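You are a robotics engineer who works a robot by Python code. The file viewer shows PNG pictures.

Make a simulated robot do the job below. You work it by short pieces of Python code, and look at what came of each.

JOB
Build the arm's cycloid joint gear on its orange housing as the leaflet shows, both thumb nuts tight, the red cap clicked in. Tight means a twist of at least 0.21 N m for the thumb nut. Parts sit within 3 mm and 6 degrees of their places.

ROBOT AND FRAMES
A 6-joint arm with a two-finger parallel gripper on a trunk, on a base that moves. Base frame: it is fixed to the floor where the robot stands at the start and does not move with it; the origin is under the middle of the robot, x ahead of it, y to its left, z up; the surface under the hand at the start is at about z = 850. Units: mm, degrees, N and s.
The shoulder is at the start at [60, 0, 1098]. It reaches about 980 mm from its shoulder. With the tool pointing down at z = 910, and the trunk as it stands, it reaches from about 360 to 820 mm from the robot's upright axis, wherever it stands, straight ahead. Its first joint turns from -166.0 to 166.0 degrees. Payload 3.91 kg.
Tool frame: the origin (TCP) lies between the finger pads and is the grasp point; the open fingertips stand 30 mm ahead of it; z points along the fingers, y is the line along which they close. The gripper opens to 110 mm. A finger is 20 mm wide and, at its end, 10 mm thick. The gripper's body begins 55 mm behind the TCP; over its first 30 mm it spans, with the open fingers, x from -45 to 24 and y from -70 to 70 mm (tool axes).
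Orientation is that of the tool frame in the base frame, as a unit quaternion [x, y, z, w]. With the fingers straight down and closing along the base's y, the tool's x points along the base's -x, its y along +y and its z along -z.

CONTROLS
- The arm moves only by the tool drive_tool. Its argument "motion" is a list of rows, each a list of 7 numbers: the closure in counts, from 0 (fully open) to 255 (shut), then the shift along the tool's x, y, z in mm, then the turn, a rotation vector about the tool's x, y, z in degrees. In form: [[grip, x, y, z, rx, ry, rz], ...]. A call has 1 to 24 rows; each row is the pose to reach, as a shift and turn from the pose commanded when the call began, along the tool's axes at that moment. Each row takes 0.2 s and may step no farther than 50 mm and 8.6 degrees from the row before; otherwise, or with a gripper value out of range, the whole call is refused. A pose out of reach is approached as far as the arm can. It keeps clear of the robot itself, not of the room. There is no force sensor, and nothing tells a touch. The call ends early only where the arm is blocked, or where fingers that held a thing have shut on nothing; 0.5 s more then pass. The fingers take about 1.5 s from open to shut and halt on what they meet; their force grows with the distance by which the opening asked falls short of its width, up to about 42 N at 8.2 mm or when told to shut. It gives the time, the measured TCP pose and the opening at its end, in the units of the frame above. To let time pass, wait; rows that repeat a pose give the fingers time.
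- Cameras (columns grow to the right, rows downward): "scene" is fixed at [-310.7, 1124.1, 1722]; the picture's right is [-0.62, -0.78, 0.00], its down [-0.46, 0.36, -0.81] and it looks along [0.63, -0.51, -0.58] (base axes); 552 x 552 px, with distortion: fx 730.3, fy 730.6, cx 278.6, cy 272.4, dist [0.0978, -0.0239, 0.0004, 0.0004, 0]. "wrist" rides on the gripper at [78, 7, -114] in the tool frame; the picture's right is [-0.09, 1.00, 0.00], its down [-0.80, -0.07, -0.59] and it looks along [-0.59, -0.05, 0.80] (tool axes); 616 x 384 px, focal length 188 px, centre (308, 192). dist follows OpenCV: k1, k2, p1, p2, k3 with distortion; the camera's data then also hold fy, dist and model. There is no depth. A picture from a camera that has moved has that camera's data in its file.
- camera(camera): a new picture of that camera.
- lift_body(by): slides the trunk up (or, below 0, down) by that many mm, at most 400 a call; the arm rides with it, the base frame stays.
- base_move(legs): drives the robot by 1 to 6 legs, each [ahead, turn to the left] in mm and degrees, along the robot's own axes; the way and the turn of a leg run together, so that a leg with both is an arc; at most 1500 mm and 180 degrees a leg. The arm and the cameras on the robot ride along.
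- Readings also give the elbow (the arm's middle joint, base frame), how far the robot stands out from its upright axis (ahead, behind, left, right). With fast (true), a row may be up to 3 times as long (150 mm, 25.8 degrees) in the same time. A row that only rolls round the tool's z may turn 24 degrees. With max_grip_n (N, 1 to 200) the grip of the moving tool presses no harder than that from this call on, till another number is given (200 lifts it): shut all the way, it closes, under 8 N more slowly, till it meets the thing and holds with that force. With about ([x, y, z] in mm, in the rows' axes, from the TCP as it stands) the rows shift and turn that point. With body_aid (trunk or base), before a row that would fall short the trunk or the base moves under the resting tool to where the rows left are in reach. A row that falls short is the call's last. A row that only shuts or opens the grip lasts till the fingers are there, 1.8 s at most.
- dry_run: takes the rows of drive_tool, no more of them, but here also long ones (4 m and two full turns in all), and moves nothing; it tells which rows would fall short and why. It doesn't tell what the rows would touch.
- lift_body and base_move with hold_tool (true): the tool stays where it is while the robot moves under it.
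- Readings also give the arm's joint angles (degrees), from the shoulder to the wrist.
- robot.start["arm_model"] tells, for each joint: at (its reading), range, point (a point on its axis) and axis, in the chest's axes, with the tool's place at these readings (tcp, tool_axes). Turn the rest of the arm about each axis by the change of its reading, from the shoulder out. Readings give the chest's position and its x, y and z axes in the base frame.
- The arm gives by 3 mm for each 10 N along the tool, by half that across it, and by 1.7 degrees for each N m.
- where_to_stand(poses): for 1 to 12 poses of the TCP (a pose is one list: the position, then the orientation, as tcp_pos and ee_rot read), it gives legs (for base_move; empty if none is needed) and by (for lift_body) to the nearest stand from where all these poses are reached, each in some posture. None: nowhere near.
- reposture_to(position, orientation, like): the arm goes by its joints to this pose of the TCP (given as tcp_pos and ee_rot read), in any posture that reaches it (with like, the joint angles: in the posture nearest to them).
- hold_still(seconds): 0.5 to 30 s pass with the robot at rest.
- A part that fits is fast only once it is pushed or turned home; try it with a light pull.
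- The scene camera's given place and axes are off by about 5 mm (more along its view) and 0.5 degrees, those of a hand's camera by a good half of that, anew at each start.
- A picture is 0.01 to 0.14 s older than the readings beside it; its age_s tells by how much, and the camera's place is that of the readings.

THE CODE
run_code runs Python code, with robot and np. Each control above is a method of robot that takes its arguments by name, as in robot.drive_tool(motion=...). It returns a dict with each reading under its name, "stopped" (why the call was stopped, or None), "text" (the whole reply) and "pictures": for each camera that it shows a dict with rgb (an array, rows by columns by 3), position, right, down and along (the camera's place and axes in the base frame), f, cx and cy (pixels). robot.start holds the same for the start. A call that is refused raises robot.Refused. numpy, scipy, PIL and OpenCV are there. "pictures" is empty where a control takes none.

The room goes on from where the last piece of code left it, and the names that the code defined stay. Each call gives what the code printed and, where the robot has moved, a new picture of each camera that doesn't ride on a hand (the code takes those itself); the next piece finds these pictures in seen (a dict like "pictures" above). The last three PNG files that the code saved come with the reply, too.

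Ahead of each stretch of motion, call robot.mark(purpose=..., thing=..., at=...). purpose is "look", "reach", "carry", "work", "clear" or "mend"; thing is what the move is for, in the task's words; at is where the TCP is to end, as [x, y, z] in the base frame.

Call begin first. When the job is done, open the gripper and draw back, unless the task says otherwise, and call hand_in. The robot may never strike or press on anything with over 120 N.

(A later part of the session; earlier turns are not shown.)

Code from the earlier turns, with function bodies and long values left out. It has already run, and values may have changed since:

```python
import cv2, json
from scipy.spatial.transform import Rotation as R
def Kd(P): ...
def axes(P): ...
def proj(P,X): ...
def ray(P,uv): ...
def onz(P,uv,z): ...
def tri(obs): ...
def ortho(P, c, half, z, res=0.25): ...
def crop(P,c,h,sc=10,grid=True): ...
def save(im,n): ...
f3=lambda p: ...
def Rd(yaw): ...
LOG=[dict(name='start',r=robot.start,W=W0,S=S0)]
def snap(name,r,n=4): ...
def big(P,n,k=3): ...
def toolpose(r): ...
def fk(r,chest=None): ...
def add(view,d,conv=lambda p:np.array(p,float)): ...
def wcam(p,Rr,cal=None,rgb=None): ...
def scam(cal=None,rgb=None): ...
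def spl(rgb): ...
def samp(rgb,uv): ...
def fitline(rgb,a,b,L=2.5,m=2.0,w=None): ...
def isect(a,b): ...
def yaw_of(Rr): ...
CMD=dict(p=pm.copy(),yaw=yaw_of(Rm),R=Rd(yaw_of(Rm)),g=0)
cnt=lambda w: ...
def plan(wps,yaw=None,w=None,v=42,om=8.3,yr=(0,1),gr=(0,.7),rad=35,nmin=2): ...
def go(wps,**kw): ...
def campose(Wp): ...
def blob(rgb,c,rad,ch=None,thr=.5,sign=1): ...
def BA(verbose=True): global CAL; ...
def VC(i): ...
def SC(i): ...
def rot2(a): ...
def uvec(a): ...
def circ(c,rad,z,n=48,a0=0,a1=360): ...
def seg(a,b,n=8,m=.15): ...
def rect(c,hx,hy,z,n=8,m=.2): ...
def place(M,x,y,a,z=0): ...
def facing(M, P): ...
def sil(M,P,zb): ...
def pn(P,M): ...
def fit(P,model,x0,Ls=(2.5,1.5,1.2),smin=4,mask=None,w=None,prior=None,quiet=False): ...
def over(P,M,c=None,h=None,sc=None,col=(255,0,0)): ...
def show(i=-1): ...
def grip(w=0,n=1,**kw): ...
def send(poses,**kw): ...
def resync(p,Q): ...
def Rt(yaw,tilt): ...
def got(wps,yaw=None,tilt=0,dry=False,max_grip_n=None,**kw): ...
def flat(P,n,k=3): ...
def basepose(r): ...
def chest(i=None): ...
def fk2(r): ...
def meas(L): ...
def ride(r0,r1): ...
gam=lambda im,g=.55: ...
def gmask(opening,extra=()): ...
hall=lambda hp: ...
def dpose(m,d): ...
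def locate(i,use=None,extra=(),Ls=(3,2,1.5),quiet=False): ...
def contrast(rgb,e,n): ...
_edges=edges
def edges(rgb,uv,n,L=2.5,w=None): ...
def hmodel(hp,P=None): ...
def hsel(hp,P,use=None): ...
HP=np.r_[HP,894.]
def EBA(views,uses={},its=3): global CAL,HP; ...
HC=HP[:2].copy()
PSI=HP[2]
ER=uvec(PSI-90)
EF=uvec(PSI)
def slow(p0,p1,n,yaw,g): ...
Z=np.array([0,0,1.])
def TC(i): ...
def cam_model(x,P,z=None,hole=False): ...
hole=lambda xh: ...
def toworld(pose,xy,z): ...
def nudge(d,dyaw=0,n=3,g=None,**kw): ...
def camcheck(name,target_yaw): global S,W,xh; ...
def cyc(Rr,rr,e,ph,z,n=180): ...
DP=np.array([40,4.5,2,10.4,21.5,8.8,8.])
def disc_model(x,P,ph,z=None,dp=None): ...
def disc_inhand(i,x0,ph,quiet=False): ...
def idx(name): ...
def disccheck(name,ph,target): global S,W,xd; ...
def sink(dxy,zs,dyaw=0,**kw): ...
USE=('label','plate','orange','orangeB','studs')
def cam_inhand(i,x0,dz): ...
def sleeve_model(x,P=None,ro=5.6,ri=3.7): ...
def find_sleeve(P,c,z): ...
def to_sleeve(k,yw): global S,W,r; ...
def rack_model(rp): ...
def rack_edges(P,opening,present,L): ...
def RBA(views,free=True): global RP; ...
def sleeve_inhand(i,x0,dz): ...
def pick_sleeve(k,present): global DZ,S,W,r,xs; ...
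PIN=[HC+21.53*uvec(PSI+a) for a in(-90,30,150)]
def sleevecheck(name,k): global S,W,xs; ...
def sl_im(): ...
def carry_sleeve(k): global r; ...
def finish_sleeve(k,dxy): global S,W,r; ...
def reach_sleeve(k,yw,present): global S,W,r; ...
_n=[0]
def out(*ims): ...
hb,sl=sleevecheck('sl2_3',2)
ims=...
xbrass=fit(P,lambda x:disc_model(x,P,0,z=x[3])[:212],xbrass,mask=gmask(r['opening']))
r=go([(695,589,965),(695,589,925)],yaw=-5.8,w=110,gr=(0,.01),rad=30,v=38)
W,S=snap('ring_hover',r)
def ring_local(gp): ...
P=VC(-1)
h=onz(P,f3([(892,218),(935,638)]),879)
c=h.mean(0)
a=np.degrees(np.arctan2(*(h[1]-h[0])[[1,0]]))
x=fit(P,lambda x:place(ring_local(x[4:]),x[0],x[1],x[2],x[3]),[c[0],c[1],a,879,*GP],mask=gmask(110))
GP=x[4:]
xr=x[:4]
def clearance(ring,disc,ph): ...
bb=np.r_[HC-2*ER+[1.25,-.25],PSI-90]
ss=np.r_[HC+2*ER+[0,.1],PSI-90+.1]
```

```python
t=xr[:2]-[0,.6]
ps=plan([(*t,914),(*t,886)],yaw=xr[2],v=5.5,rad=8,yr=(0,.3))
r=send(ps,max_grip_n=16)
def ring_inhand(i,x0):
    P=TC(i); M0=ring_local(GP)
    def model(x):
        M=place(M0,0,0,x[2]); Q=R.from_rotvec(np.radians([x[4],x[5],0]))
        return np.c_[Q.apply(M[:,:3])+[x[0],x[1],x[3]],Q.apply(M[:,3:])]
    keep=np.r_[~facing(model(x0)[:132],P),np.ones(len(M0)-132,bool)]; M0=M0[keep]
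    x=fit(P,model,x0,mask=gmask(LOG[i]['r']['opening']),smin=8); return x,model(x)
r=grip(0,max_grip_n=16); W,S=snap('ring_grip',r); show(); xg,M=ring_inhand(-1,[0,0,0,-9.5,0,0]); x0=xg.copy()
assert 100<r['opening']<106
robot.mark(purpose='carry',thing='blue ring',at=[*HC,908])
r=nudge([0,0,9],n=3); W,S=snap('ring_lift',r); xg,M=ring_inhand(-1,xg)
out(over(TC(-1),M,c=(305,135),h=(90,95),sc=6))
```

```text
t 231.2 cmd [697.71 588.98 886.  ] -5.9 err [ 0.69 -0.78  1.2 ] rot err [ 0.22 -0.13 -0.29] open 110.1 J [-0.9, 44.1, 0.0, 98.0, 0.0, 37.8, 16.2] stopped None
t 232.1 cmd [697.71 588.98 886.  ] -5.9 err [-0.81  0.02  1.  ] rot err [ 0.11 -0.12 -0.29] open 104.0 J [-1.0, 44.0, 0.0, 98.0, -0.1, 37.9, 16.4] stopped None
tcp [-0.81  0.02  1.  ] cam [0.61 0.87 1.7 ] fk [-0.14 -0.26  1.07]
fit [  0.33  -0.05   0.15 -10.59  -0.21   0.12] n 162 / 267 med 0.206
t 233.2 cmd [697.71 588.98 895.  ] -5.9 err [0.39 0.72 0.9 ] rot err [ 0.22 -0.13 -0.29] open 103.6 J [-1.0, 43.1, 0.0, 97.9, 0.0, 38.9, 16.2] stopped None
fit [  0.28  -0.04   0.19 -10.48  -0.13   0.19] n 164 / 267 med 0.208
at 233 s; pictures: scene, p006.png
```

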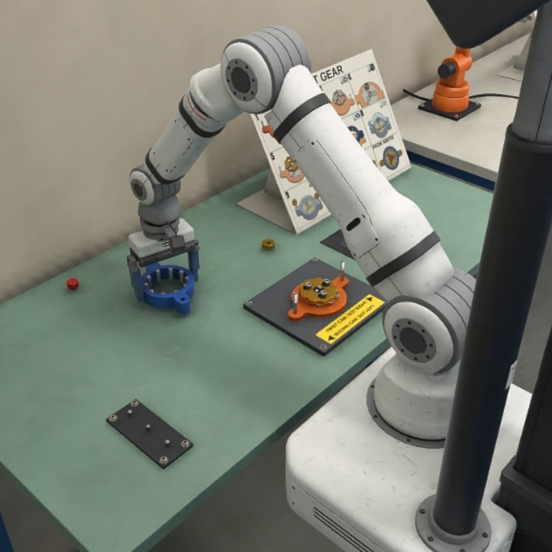

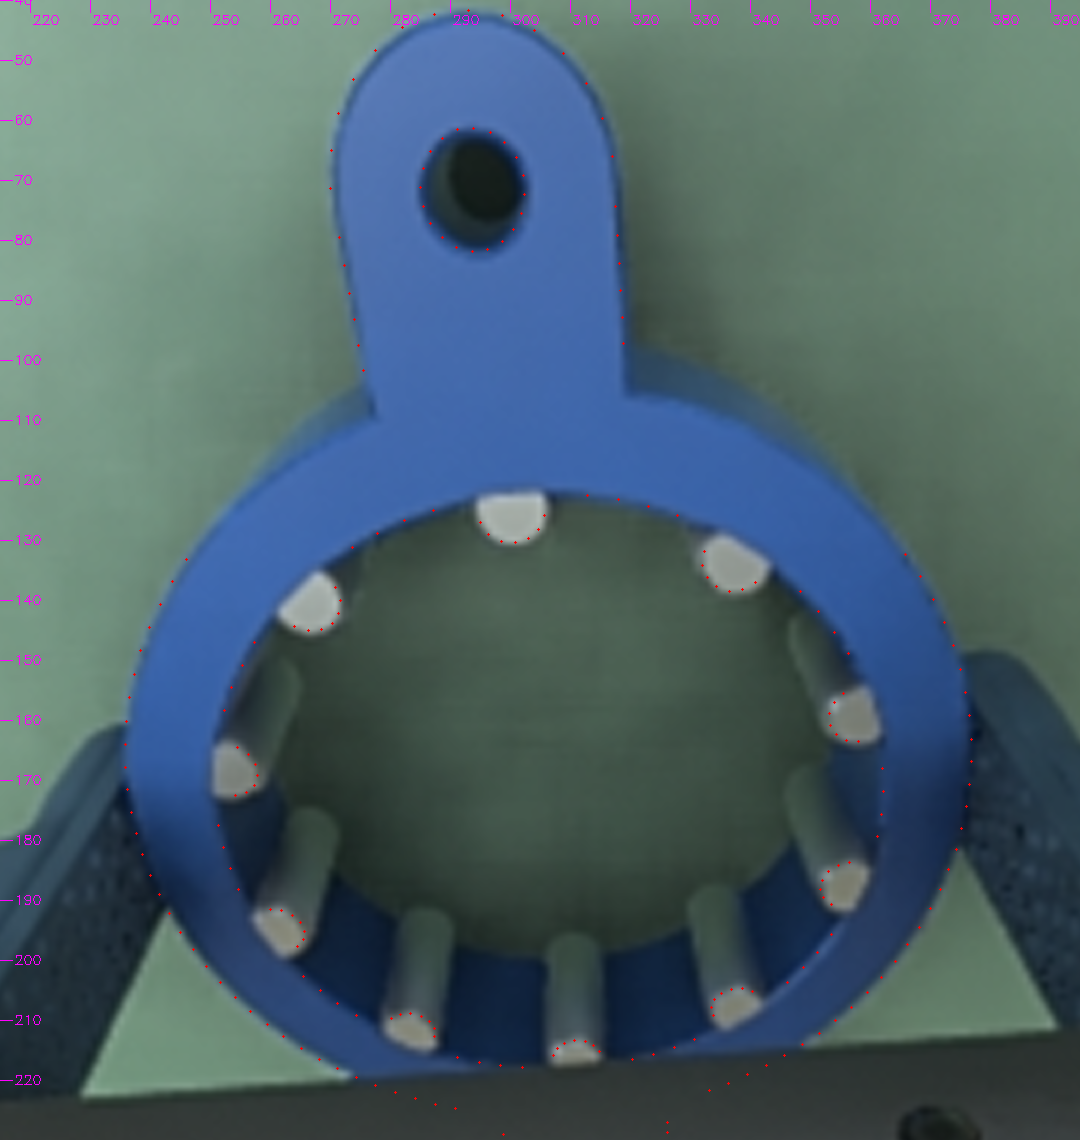

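```python
RH=26.9; TR=HC+.4*EF; STUD=[HC+68*ER,HC-68*ER]
def ringcheck(name):
    global xg,W,S
    W,S=snap(name,r); xg,M=ring_inhand(-1,xg); P=TC(-1)
    def hull(c,rad): return proj(P,np.vstack([circ(c,rad,xg[3])[:,:3],circ(c,rad,xg[3]-RH)[:,:3]]))
    LOG[-1]['extra']=[hull(xg[:2],52.5),np.vstack([hull(xg[:2]-68*uvec(xg[2]),13.5),hull(xg[:2]+68*uvec(xg[2]),13.5)])]
    pp,Q=locate(-1,extra=LOG[-1]['extra'],use=USE)
    hb=toworld((pp,Q),xg[:2],xg[3]-RH); dy=(yaw_of(Q)+xg[2]-(PSI-90)+90)%180-90
    print('ring bottom',hb,'off f,r',(hb[:2]-HC)@EF,(hb[:2]-HC)@ER,'yaw off',dy)
    return hb,dy
yw=PSI-90-xg[2]; t=TR-rot2(yw)@xg[:2]+[.1,.15]
ps=plan([(*CMD['p'][:2],982),(*t,982),(*t,967)],yaw=yw,v=28,rad=30,yr=(.1,.9)); ps+=slow(ps[-1][0],(*t,960),5,yw,255)
r=send(ps); hb,dy=ringcheck('ring_over')
out(over(VC(-1),hall(HP)[hsel(HP,VC(-1),USE)],c=(305,115),h=(150,115),sc=6,col=(255,0,0)))
```

```text
t 237.5 cmd [491.1  382.96 960.  ] -81.74 err [0.8  0.54 0.6 ] rot err [0.08 0.09 0.01] open 103.6 J [26.1, 16.7, 0.0, 134.2, 0.1, 29.2, 64.9] stopped None
fit [  0.45  -0.17   0.3  -10.42  -0.01  -0.65] n 157 / 267 med 0.179
fit [-0.08 -0.75  0.18 -0.01 -0.02 -0.25] n 79 / 261 med 0.132
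pose [491.73 383.05 960.43] vs cmd [0.63 0.09 0.43] [ 0.09  0.09 -0.33]
ring bottom [491.56 382.63 923.11] off f,r 0.9700285080889546 -0.02371344618257005 yaw off -0.22147112408632097
at 237 s; pictures: scene, p007.png
```

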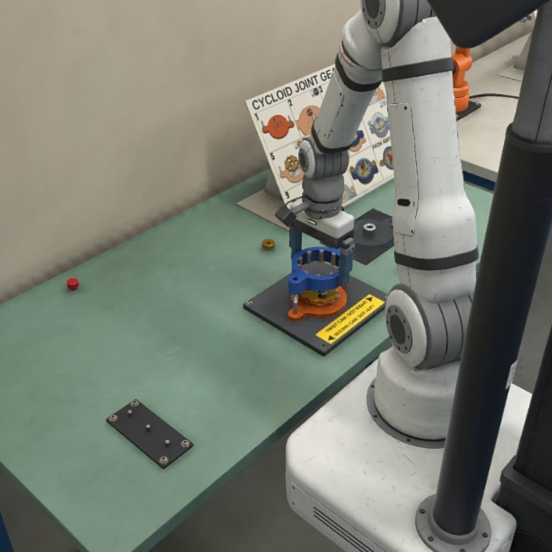

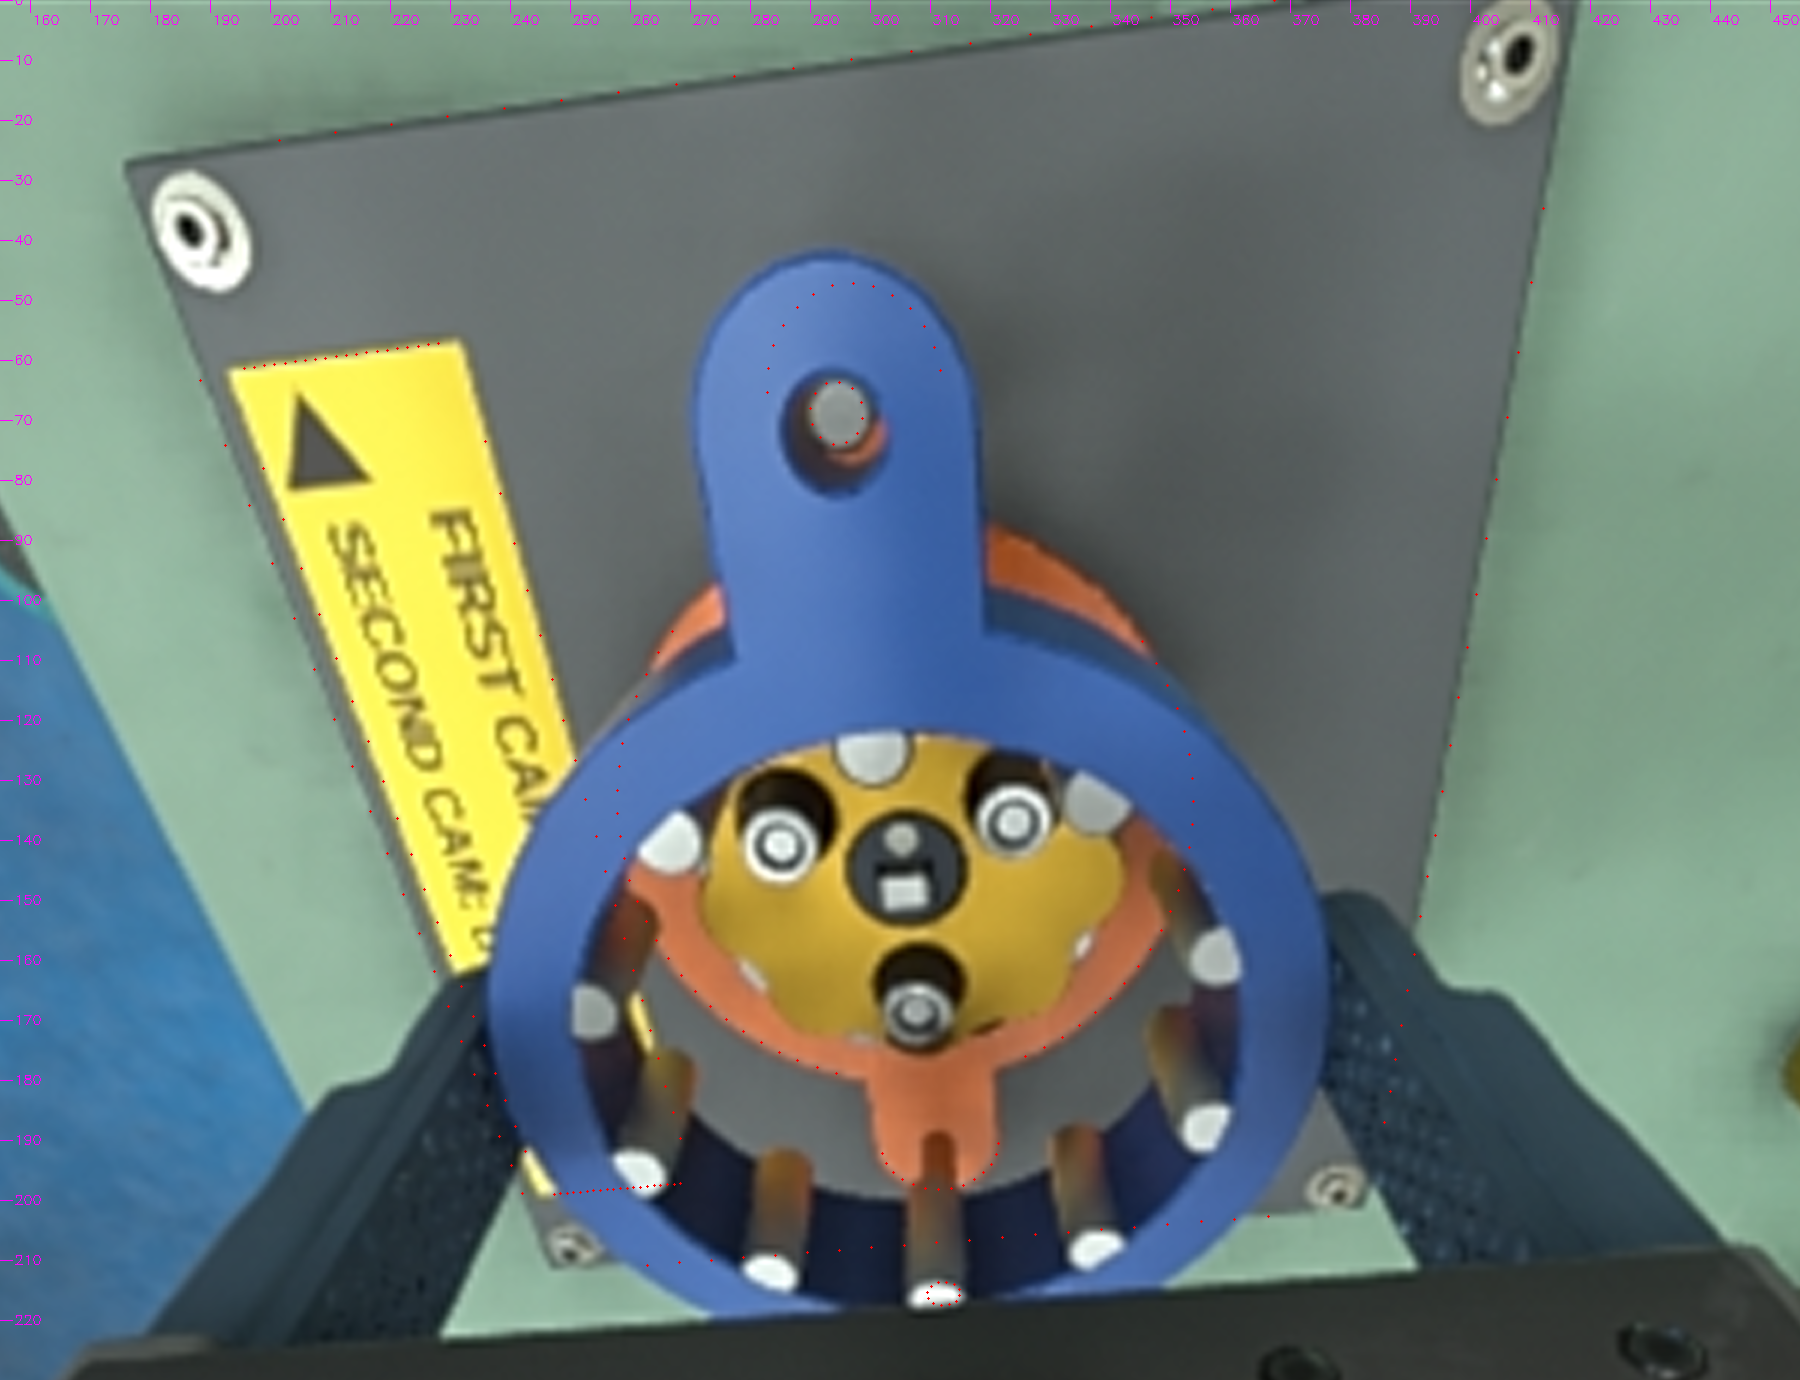

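```python
r=sink(-.65*EF,(.6,1.6,2.8,4.2,5.8,7.6,9.2,10),.1); hb,dy=ringcheck('ring_2')
if hb[2]<915.2 and abs(xg[5])<1.5 and abs(xg[3]+10.45)<.6:
    d=(.45-(hb[:2]-HC)@EF)*EF*.7
    r=sink(d,(2,5.5,10,14.5,18,20,21)); hb,dy=ringcheck('ring_3')
out(crop(W,(305,135),(95,95),5)[0],crop(S,proj(SC(-1),[*HC,900])[0],45,10)[0])
```

```text
t 239.3 cmd [490.46 382.86 950.  ] -81.64 err [-0.36 -0.16  0.  ] rot err [ 0.15  0.17 -0.09] open 103.6 J [26.3, 18.2, 0.0, 134.4, 0.2, 27.6, 64.5] stopped None
fit [  0.53  -0.17   0.31 -10.5    0.03  -0.51] n 156 / 267 med 0.189
fit [ 0.48 -0.8   0.44 -0.02 -0.01 -0.28] n 79 / 261 med 0.132
pose [491.22 382.22 950.59] vs cmd [ 0.76 -0.65  0.59] [ 0.13  0.18 -0.42]
ring bottom [491.01 381.75 913.18] off f,r 0.29003752102364067 0.7694159104795221 yaw off -0.19957278596587003
t 241.1 cmd [490.57 382.88 929.  ] -81.64 err [ 0.53  0.82 -1.1 ] rot err [ 0.09 -0.07 -0.01] open 103.6 J [26.3, 21.3, 0.0, 135.2, 0.2, 23.6, 64.4] stopped None
fit [  0.56  -0.21   0.28 -10.66  -0.02  -0.97] n 157 / 267 med 0.226
fit [-0.25 -0.88  0.42 -0.02  0.04 -0.02] n 85 / 260 med 0.119
pose [490.36 382.82 928.65] vs cmd [-0.21 -0.06 -0.35] [ 0.1   0.05 -0.05]
ring bottom [490.2  382.3  891.09] off f,r -0.42439424555134264 0.10742115104862061 yaw off 0.1444376297143748
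at 241 s; pictures: scene, p008.png
```

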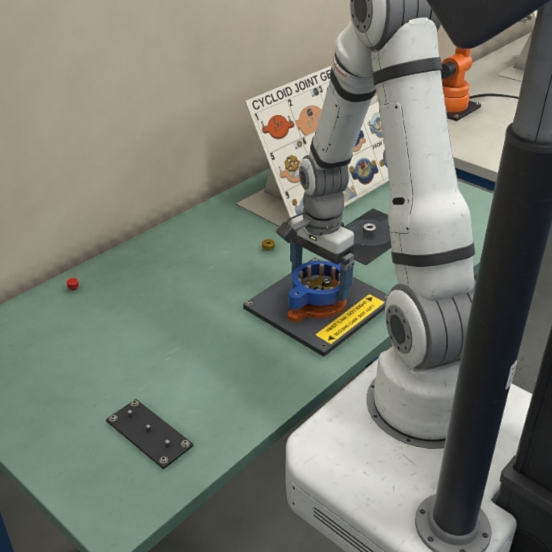

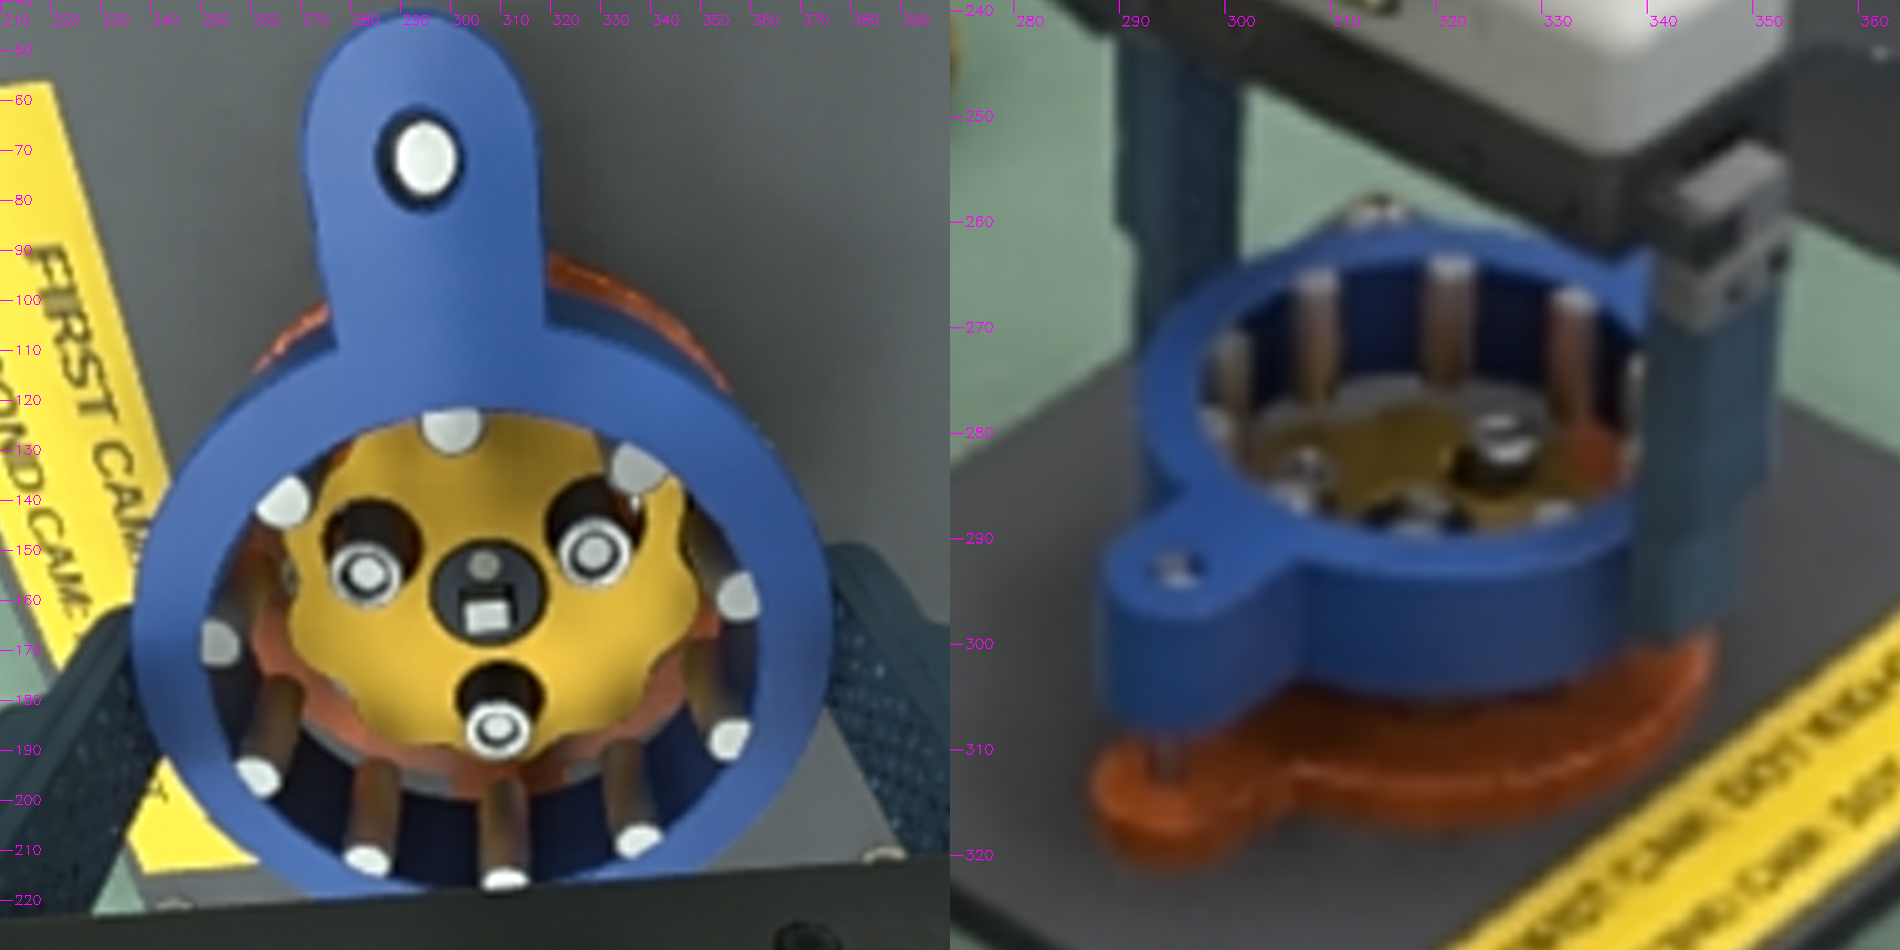

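```python
r=sink(.8*EF,(0,.4,1.1,2.2,3.6,5.2,6.5,7.2)); hb,dy=ringcheck('ring_4')
if hb[2]<886 and abs(xg[5])<1.8 and abs(xg[3]+10.5)<.6:
    d=(.3-(hb[:2]-HC)@EF)*EF*.6
    r=sink(d,(1,2.6,4.4,6.5,8.8,11,12.6,13.5)); hb,dy=ringcheck('ring_5')
out(crop(W,(305,135),(95,95),5)[0],crop(S,proj(SC(-1),[*HC,900])[0],45,10)[0])
```

```text
t 243.0 cmd [491.36 383.   921.8 ] -81.64 err [-0.36 -0.6   0.5 ] rot err [ 0.06  0.25 -0.01] open 103.6 J [26.2, 22.3, 0.0, 134.9, 0.1, 23.1, 64.7] stopped None
fit [  0.89  -0.11   0.15 -11.2   -0.11  -1.42] n 162 / 267 med 0.249
fit [ 0.39  0.09  0.42  0.01  0.01 -0.06] n 71 / 261 med 0.097
pose [491.42 383.   923.09] vs cmd [0.05 0.   1.29] [ 0.12  0.23 -0.14]
ring bottom [491.29 382.18 884.99] off f,r 0.6307326749480365 0.37896496891105996 yaw off -0.0799831708807659
at 243 s; pictures: scene, p009.png
```

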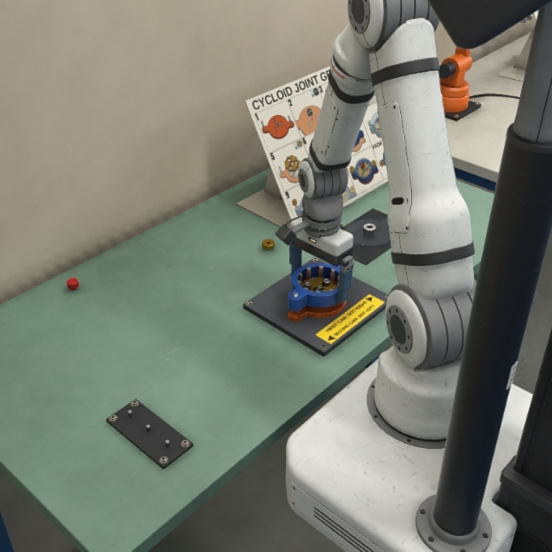

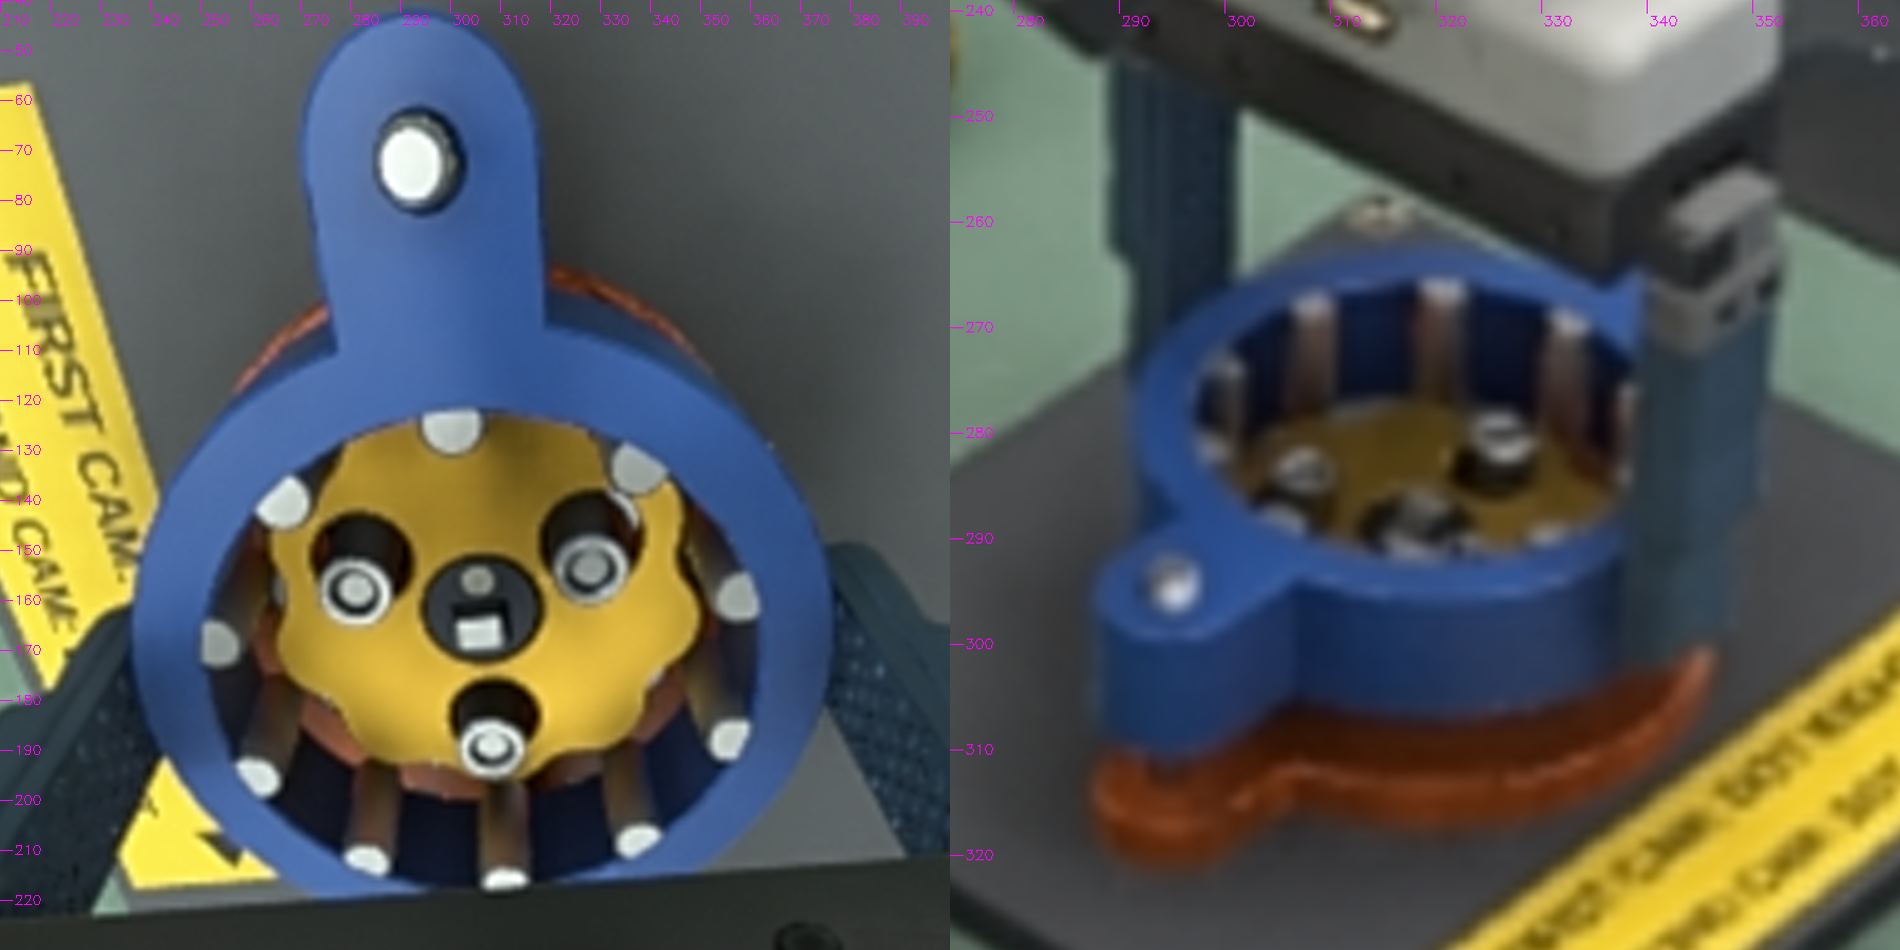

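```python
def ringshift():
    a=LOG[idx('ring_over')]['W']['rgb']; b=LOG[-1]['W']['rgb']
    uv=np.array([(271,70),(318,70),(294,42),(247,130),(362,128),(277,100.)]); n=np.array([(1,0),(1,0),(0,1),(.8,.6),(.8,-.6),(1,0.)])
    d=((_edges(b,uv,n,3)[0]-_edges(a,uv,n,3)[0])*n).sum(1); print('edge shifts px',d); return np.abs(d).max()
assert ringshift()<.8
r=sink(-.2*EF,(1,2.6,4.4,6.5,8.8,11,12.6,13.5)); hb,dy=ringcheck('ring_5'); ringshift(); show()
out(crop(W,(305,135),(95,95),5)[0],crop(S,proj(SC(-1),[*HC,900])[0],45,10)[0])
def stretch(im):
    a=im.astype(float); lo=np.percentile(a,3); hi=np.percentile(a,85); return np.clip((a-lo)/(hi-lo)*200,0,255).astype(np.uint8)
out(*[stretch(ortho(P,(602,138),(62,92),853,.3)) for P in (VC(7),VC(19),SC(11))])
```

```text
edge shifts px [-0.35  0.05 -0.05  0.9  -0.2   0.4 ]
Traceback (most recent call last):
  File "code69", line 6, in <module>
    assert ringshift()<.8
           ^^^^^^^^^^^^^^
AssertionError
at 243 s; pictures: none, as the robot has not moved
```

```python
r=sink(-.2*EF,(1,2.6,4.4,6.5,8.8,11,12.6,13.5)); hb,dy=ringcheck('ring_5'); ringshift(); show()
out(crop(W,(305,135),(95,95),5)[0],crop(S,proj(SC(-1),[*HC,900])[0],45,10)[0])
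def stretch(im):
    a=im.astype(float); lo=np.percentile(a,3); hi=np.percentile(a,80); return np.clip((a-lo)/(hi-lo)*170,0,255).astype(np.uint8)
out(*[stretch(ortho(P,(602,138),(62,92),853,.3)) for P in (VC(7),VC(19),SC(11))])
```

```text
t 244.7 cmd [491.17 382.97 908.3 ] -81.64 err [0.13 0.73 1.1 ] rot err [ 0.07  0.09 -0.09] open 103.6 J [26.2, 24.3, 0.0, 135.2, 0.1, 20.7, 64.7] stopped None
fit [  0.85  -0.07   0.23 -11.19  -0.15  -1.43] n 159 / 267 med 0.221
fit [ 0.27 -0.31  1.23  0.    0.03 -0.  ] n 67 / 261 med 0.108
pose [491.49 383.04 909.63] vs cmd [0.32 0.07 1.33] [ 0.1   0.17 -0.17]
ring bottom [491.43 382.25 871.53] off f,r 0.7804165871040062 0.33500744658864107 yaw off -0.029080832355944608
edge shifts px [-1.15  0.05  0.    0.9  -0.15  0.5 ]
tcp [0.13 0.73 1.1 ] cam [ 0.04  1.02 -1.07] fk [-0.15 -0.57  0.22]
at 245 s; pictures: scene, p010.png, p011.png
```

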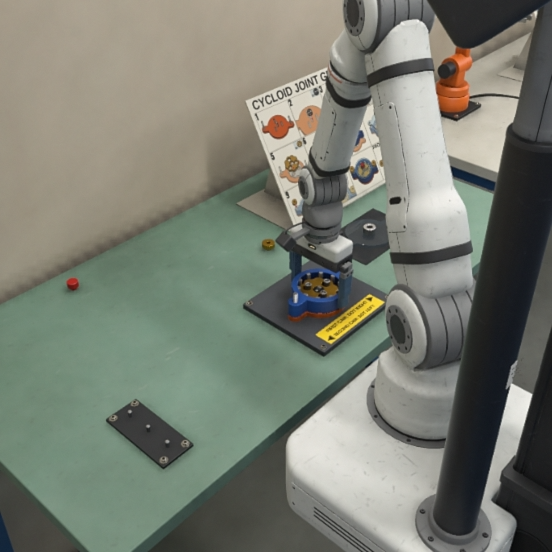

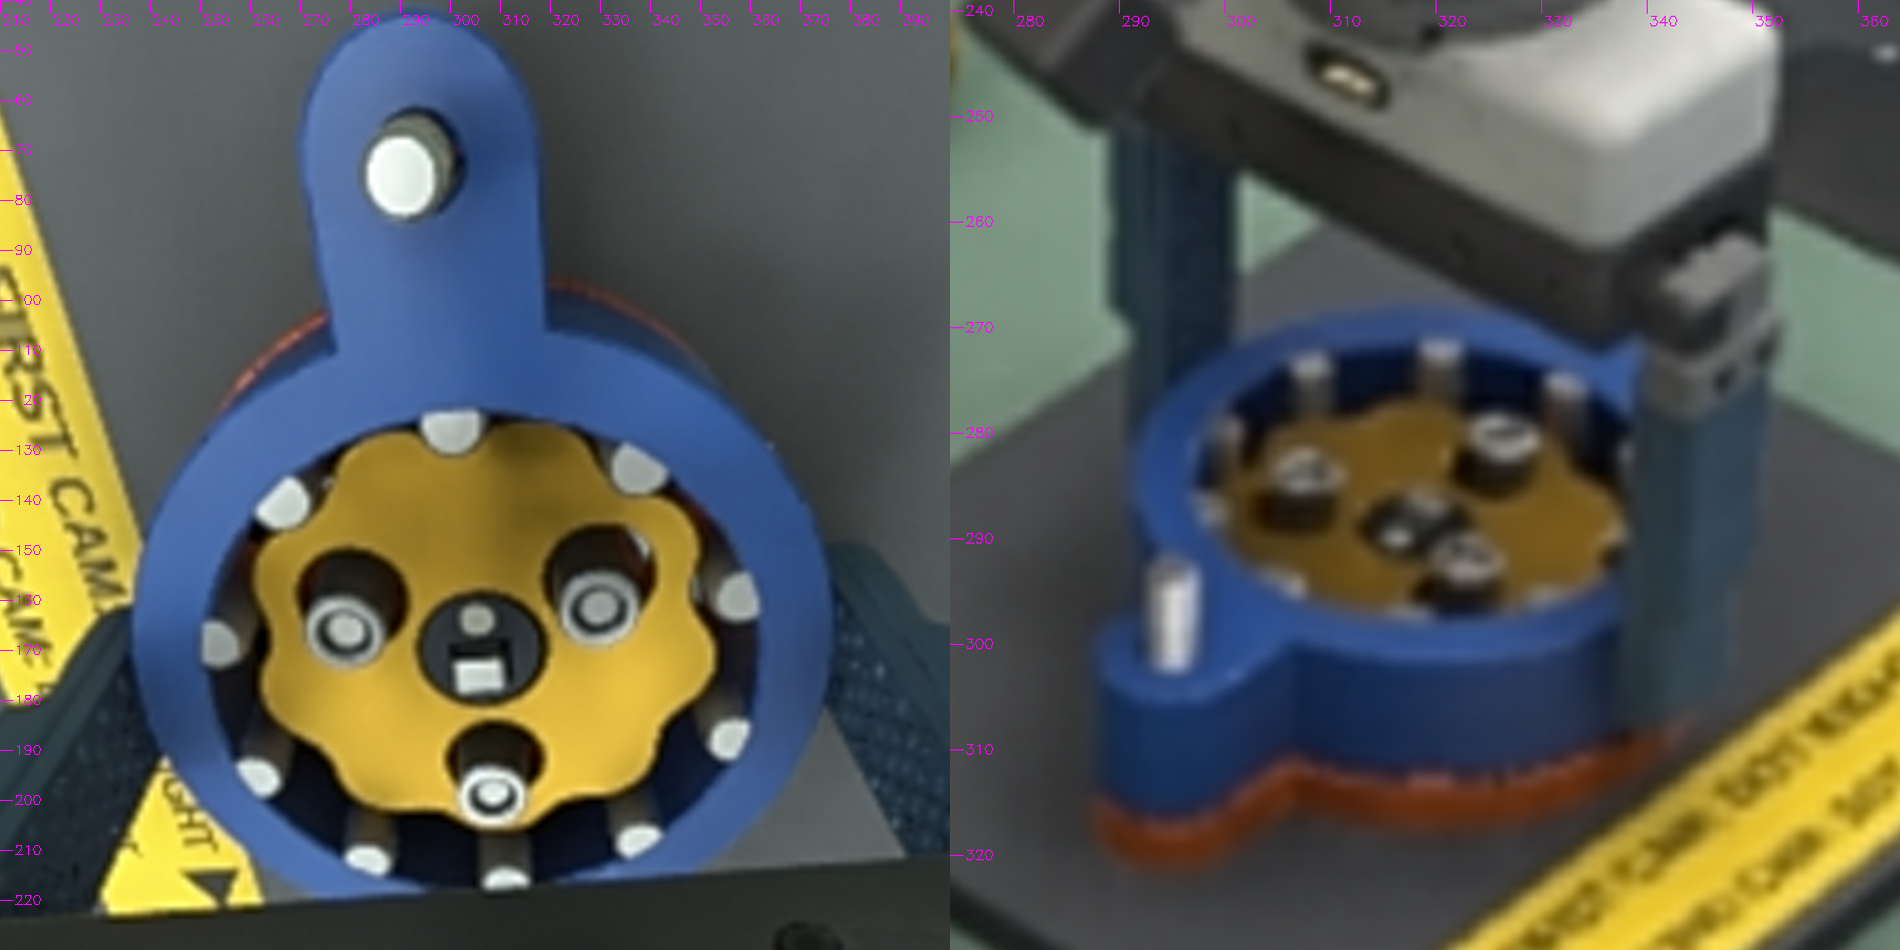

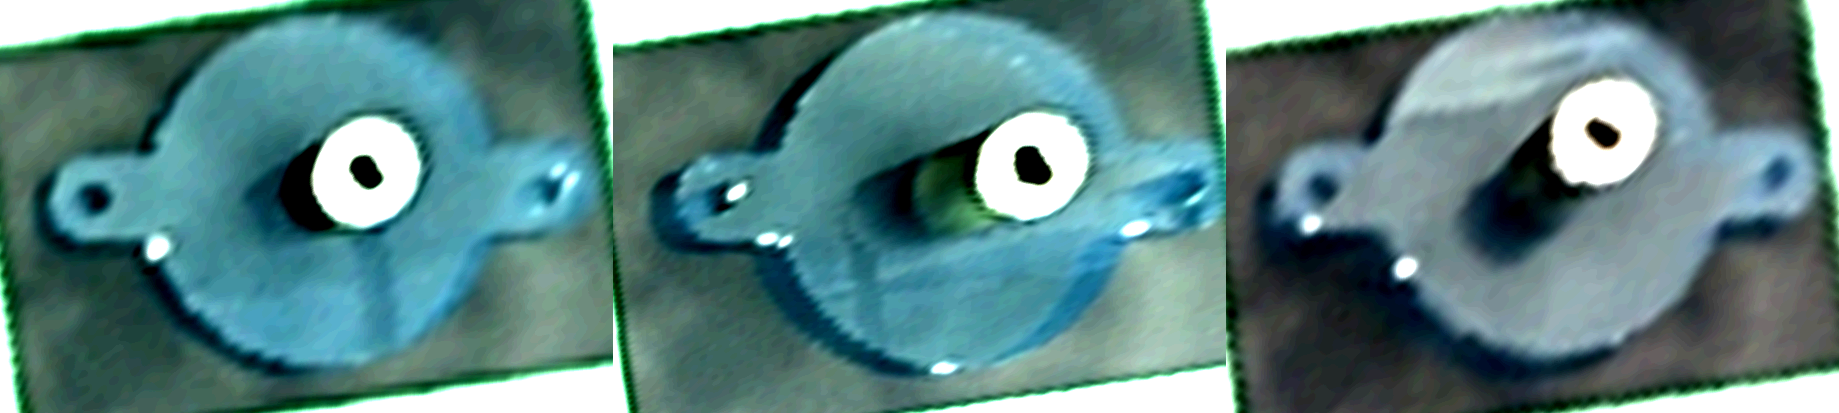

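```python
robot.mark(purpose='clear',thing='blue ring',at=[*CMD['p'][:2],950])
r=grip(110); W,S=snap('ring_rel',r)
CV=np.array([603,138.3])
robot.mark(purpose='reach',thing='clear cover',at=[*CV,889])
p=CMD['p'].copy(); pre=[(p+Z*d,CMD['yaw'],0) for d in(4,12)]
CMD['p']=pre[-1][0]; ps=plan([(*p[:2],975),(*CV,968),(*CV,912)],yaw=-88.3,w=46,yr=(.2,.85),gr=(.16,.5),rad=25,v=36); CMD['p']=p
r=send(pre+ps); W,S=snap('cover_hover',r,8); show(); big(W,'w.png')
out(stretch(crop(W,(305,135),(75,90),6)[0]),crop(S,proj(SC(-1),[*HC,890])[0],45,12)[0])
```

```text
t 245.3 cmd [491.17 382.97 908.3 ] -81.64 err [0.53 0.73 1.  ] rot err [-0.09  0.07 -0.09] open 110.3 J [26.2, 24.3, 0.0, 135.1, 0.0, 20.6, 64.8] stopped None
t 248.6 cmd [603.  138.3 912. ] -88.3 err [-2.1  0.5 -0.1] rot err [ 0.24 -0.08 -0.16] open 62.3 J [46.7, 42.9, 0.0, 94.8, 0.4, 42.3, 50.6] stopped None
tcp [-2.1  0.5 -0.1] cam [-2.3  1.8  0.6] fk [-1.3  -0.27  0.02]
at 249 s; pictures: scene, w.png, p012.png
```

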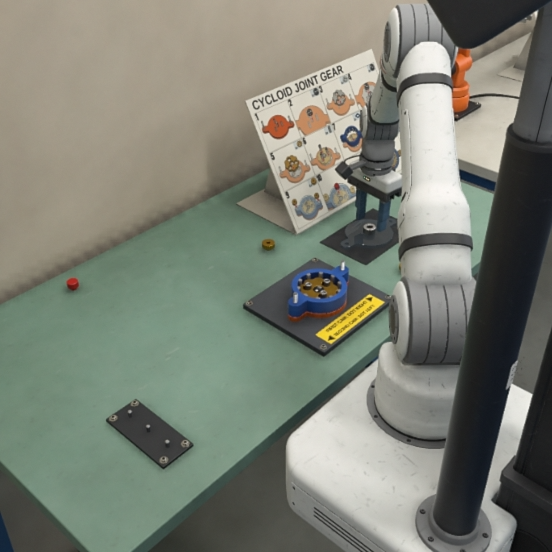

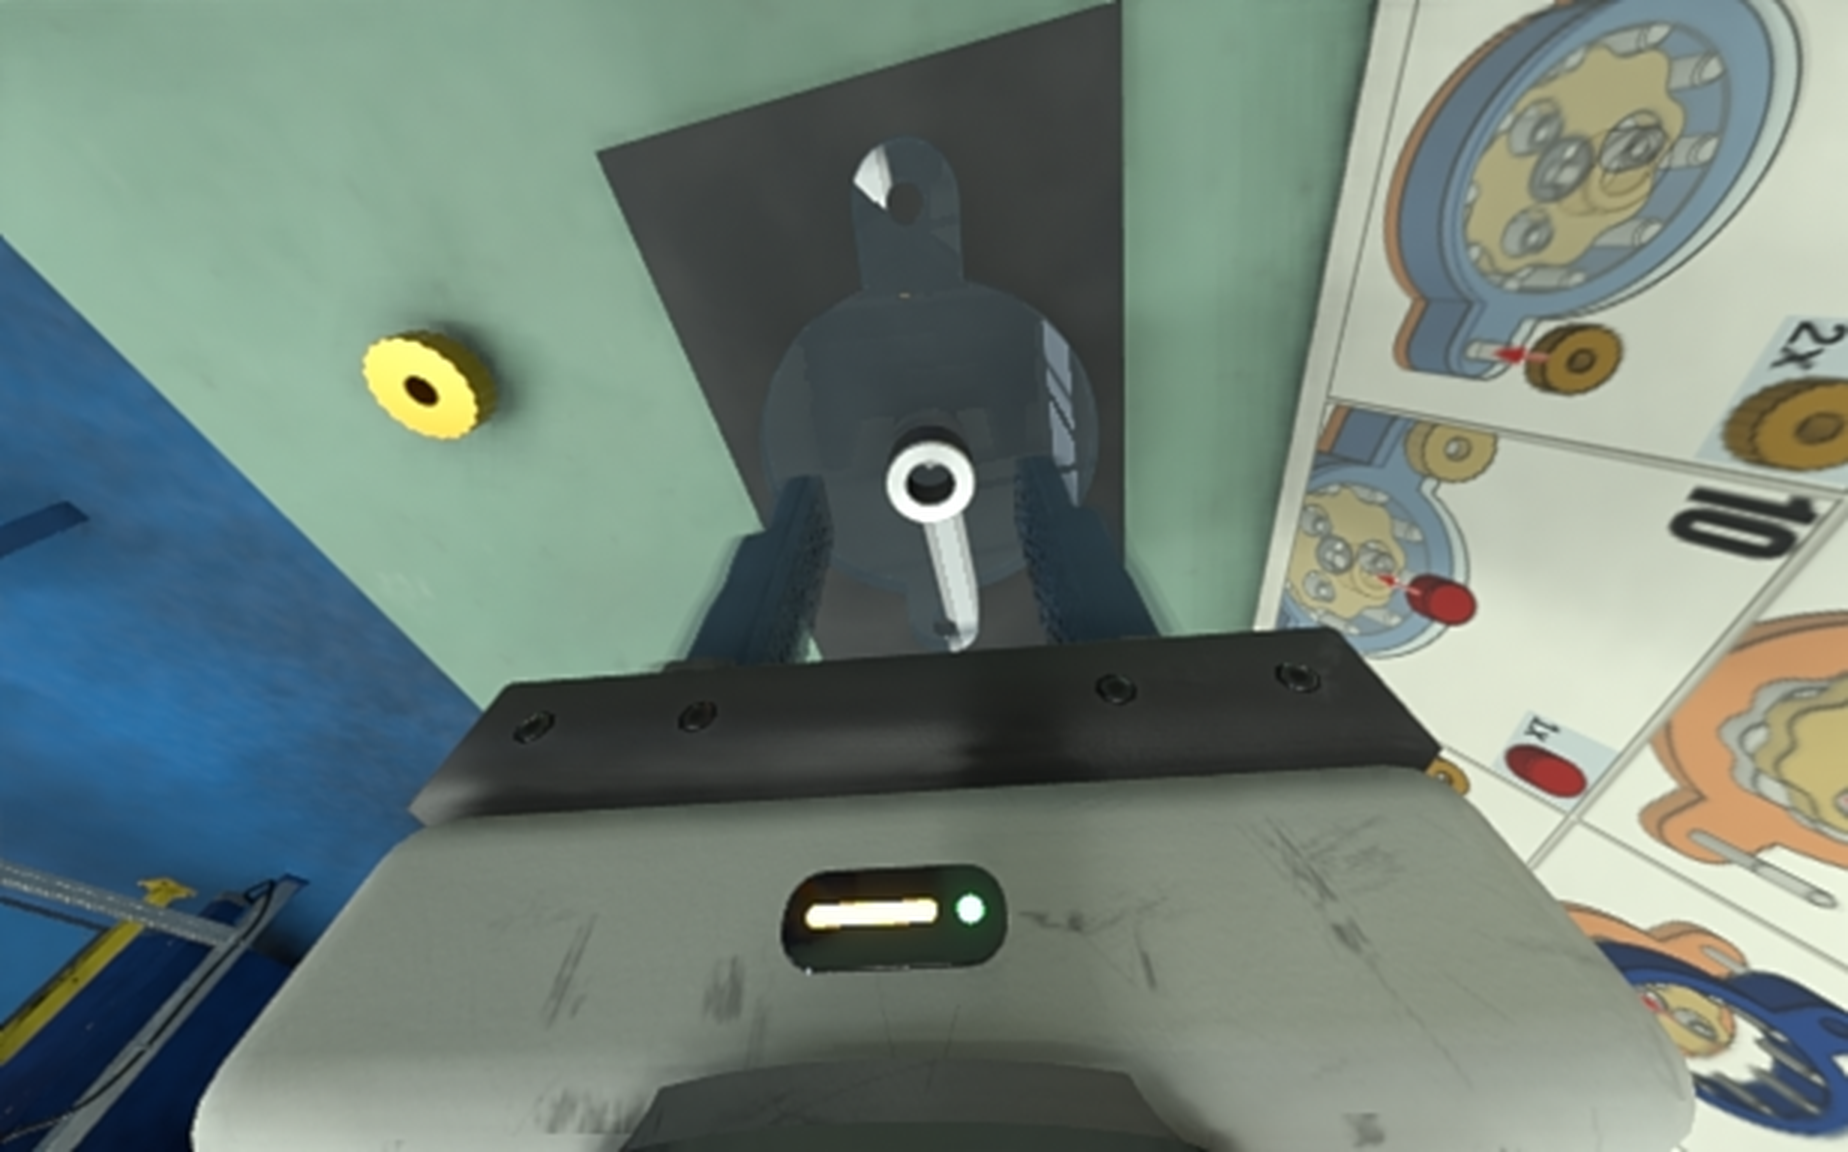

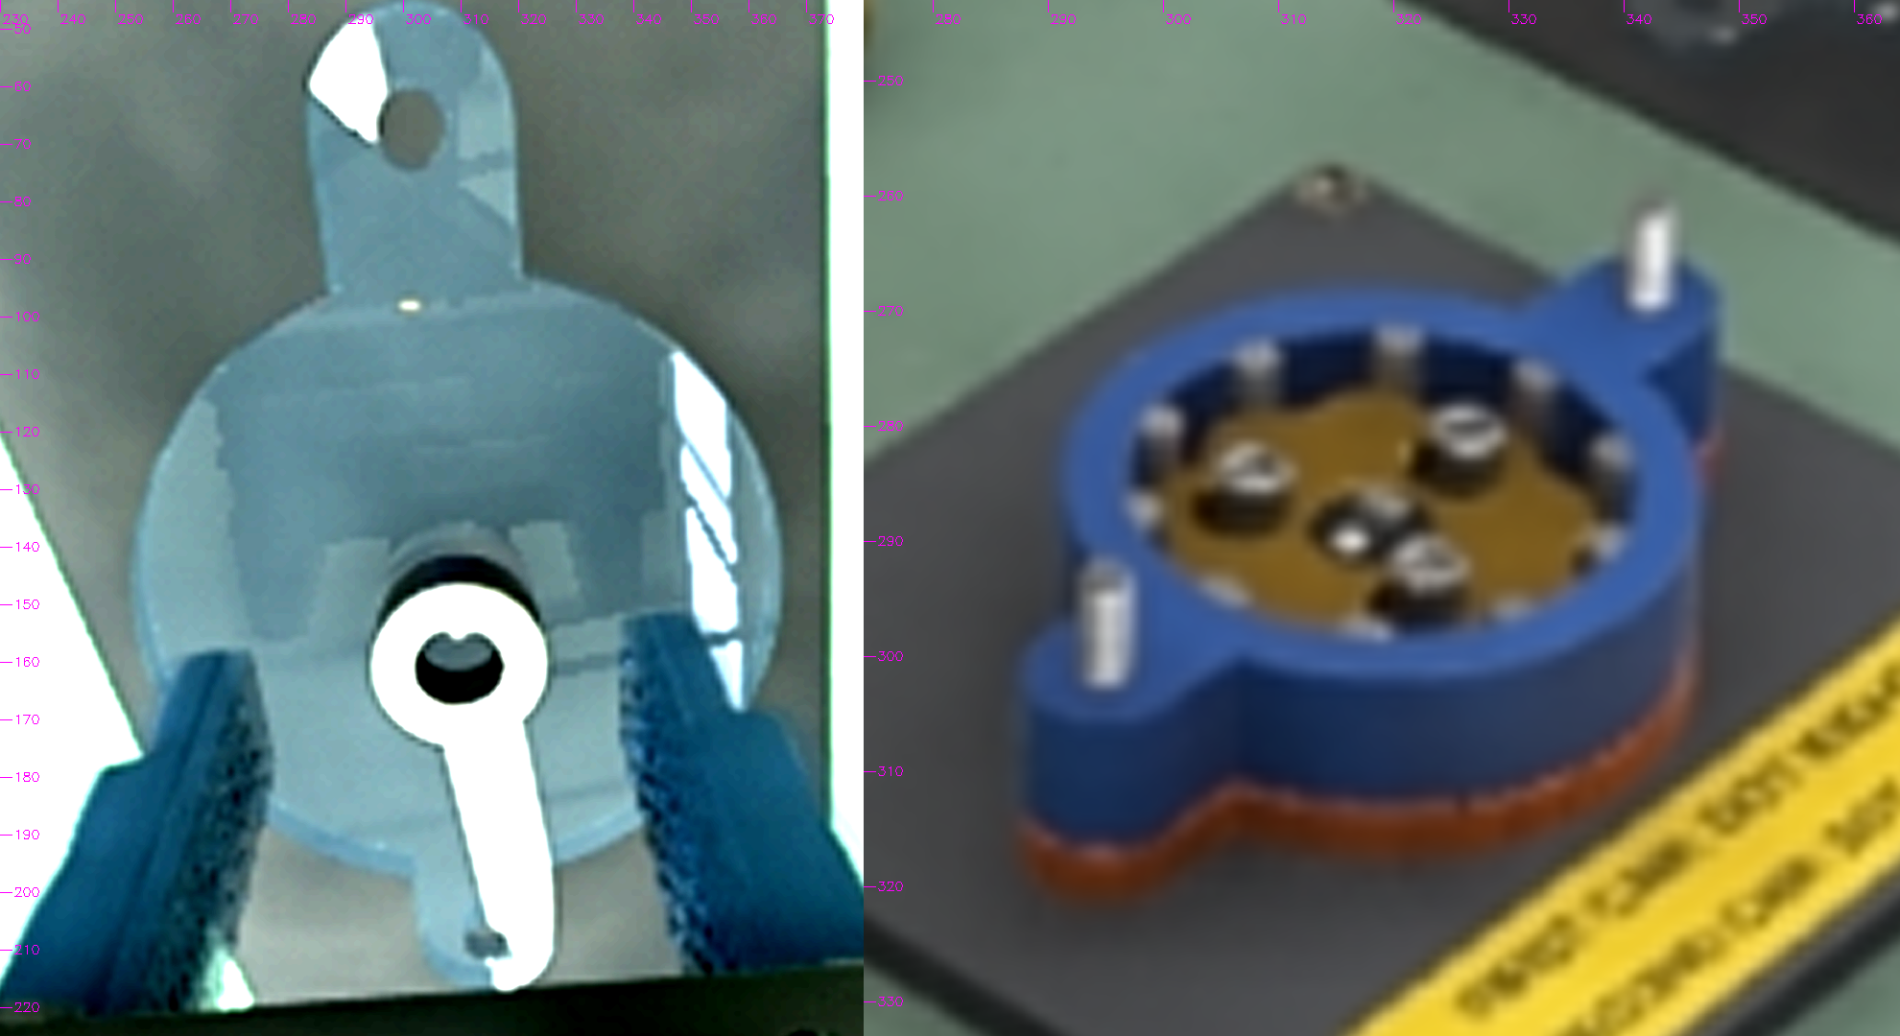

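```python
W,S=snap('cover_hover2',r,12); LOG[-1]['r']={**r,'opening':46}
VP=np.array([51.8,12.8,4.5,5.,13,7,21.])  # Ro, Re, hole, thickness, hub outer, hub inner, hub top
def cover_local(vp,fc):
    o=[circ((0,0),vp[0],vp[3],40,20,160),circ((0,0),vp[0],vp[3],40,200,340),circ((68,0),vp[1],vp[3],14,-90,90),circ((-68,0),vp[1],vp[3],14,90,270)]
    o+=[seg((s*52,-s*vp[1],vp[3]),(s*68,-s*vp[1],vp[3]),6) for s in(1,-1)]+[seg((s*68,s*vp[1],vp[3]),(s*52,s*vp[1],vp[3]),6) for s in(1,-1)]
    O=np.vstack(o)
    if fc is not None: O[fc,2]=0
    return np.vstack([O,circ((-68,0),vp[2],vp[3]/2,20),circ((0,0),vp[4],vp[6],48),circ((0,0),vp[5],vp[6],32)])
P=VC(-1); c=onz(P,(309.8,160.7),871.5); x0=[c[0],c[1],-88.3,850.3]
fc=facing(place(cover_local(VP,None),*x0)[:132],P)
x=fit(P,lambda x:place(cover_local(x[4:],fc),*x[:4]),[*x0,*VP],mask=gmask(46),smin=3,prior=[9,9,9,.3,1,1,1,3,3,3,3]); xv=x[:4]; VP=x[4:]
out(gam(over(P,place(cover_local(VP,fc),*xv),c=(305,135),h=(75,90),sc=7),.6))
for v in (0,1,7,19): P=VC(v); fit(P,lambda x:np.vstack([circ(x[:2],VP[4],850.3+VP[6]),circ(x[:2],VP[5],850.3+VP[6])]),xv[:2])
```

```text
fit [603.74 138.24 -88.46 850.42  51.94  12.94   4.53   7.94  12.56   7.48  22.07] n 193 / 232 med 0.136
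fit [604.13 138.21] n 96 / 96 med 0.125
fit [603.13 137.58] n 81 / 96 med 0.234
fit [603.58 137.8 ] n 96 / 96 med 0.11
fit [603.51 135.95] n 96 / 96 med 0.265
at 249 s; pictures: p013.png
```

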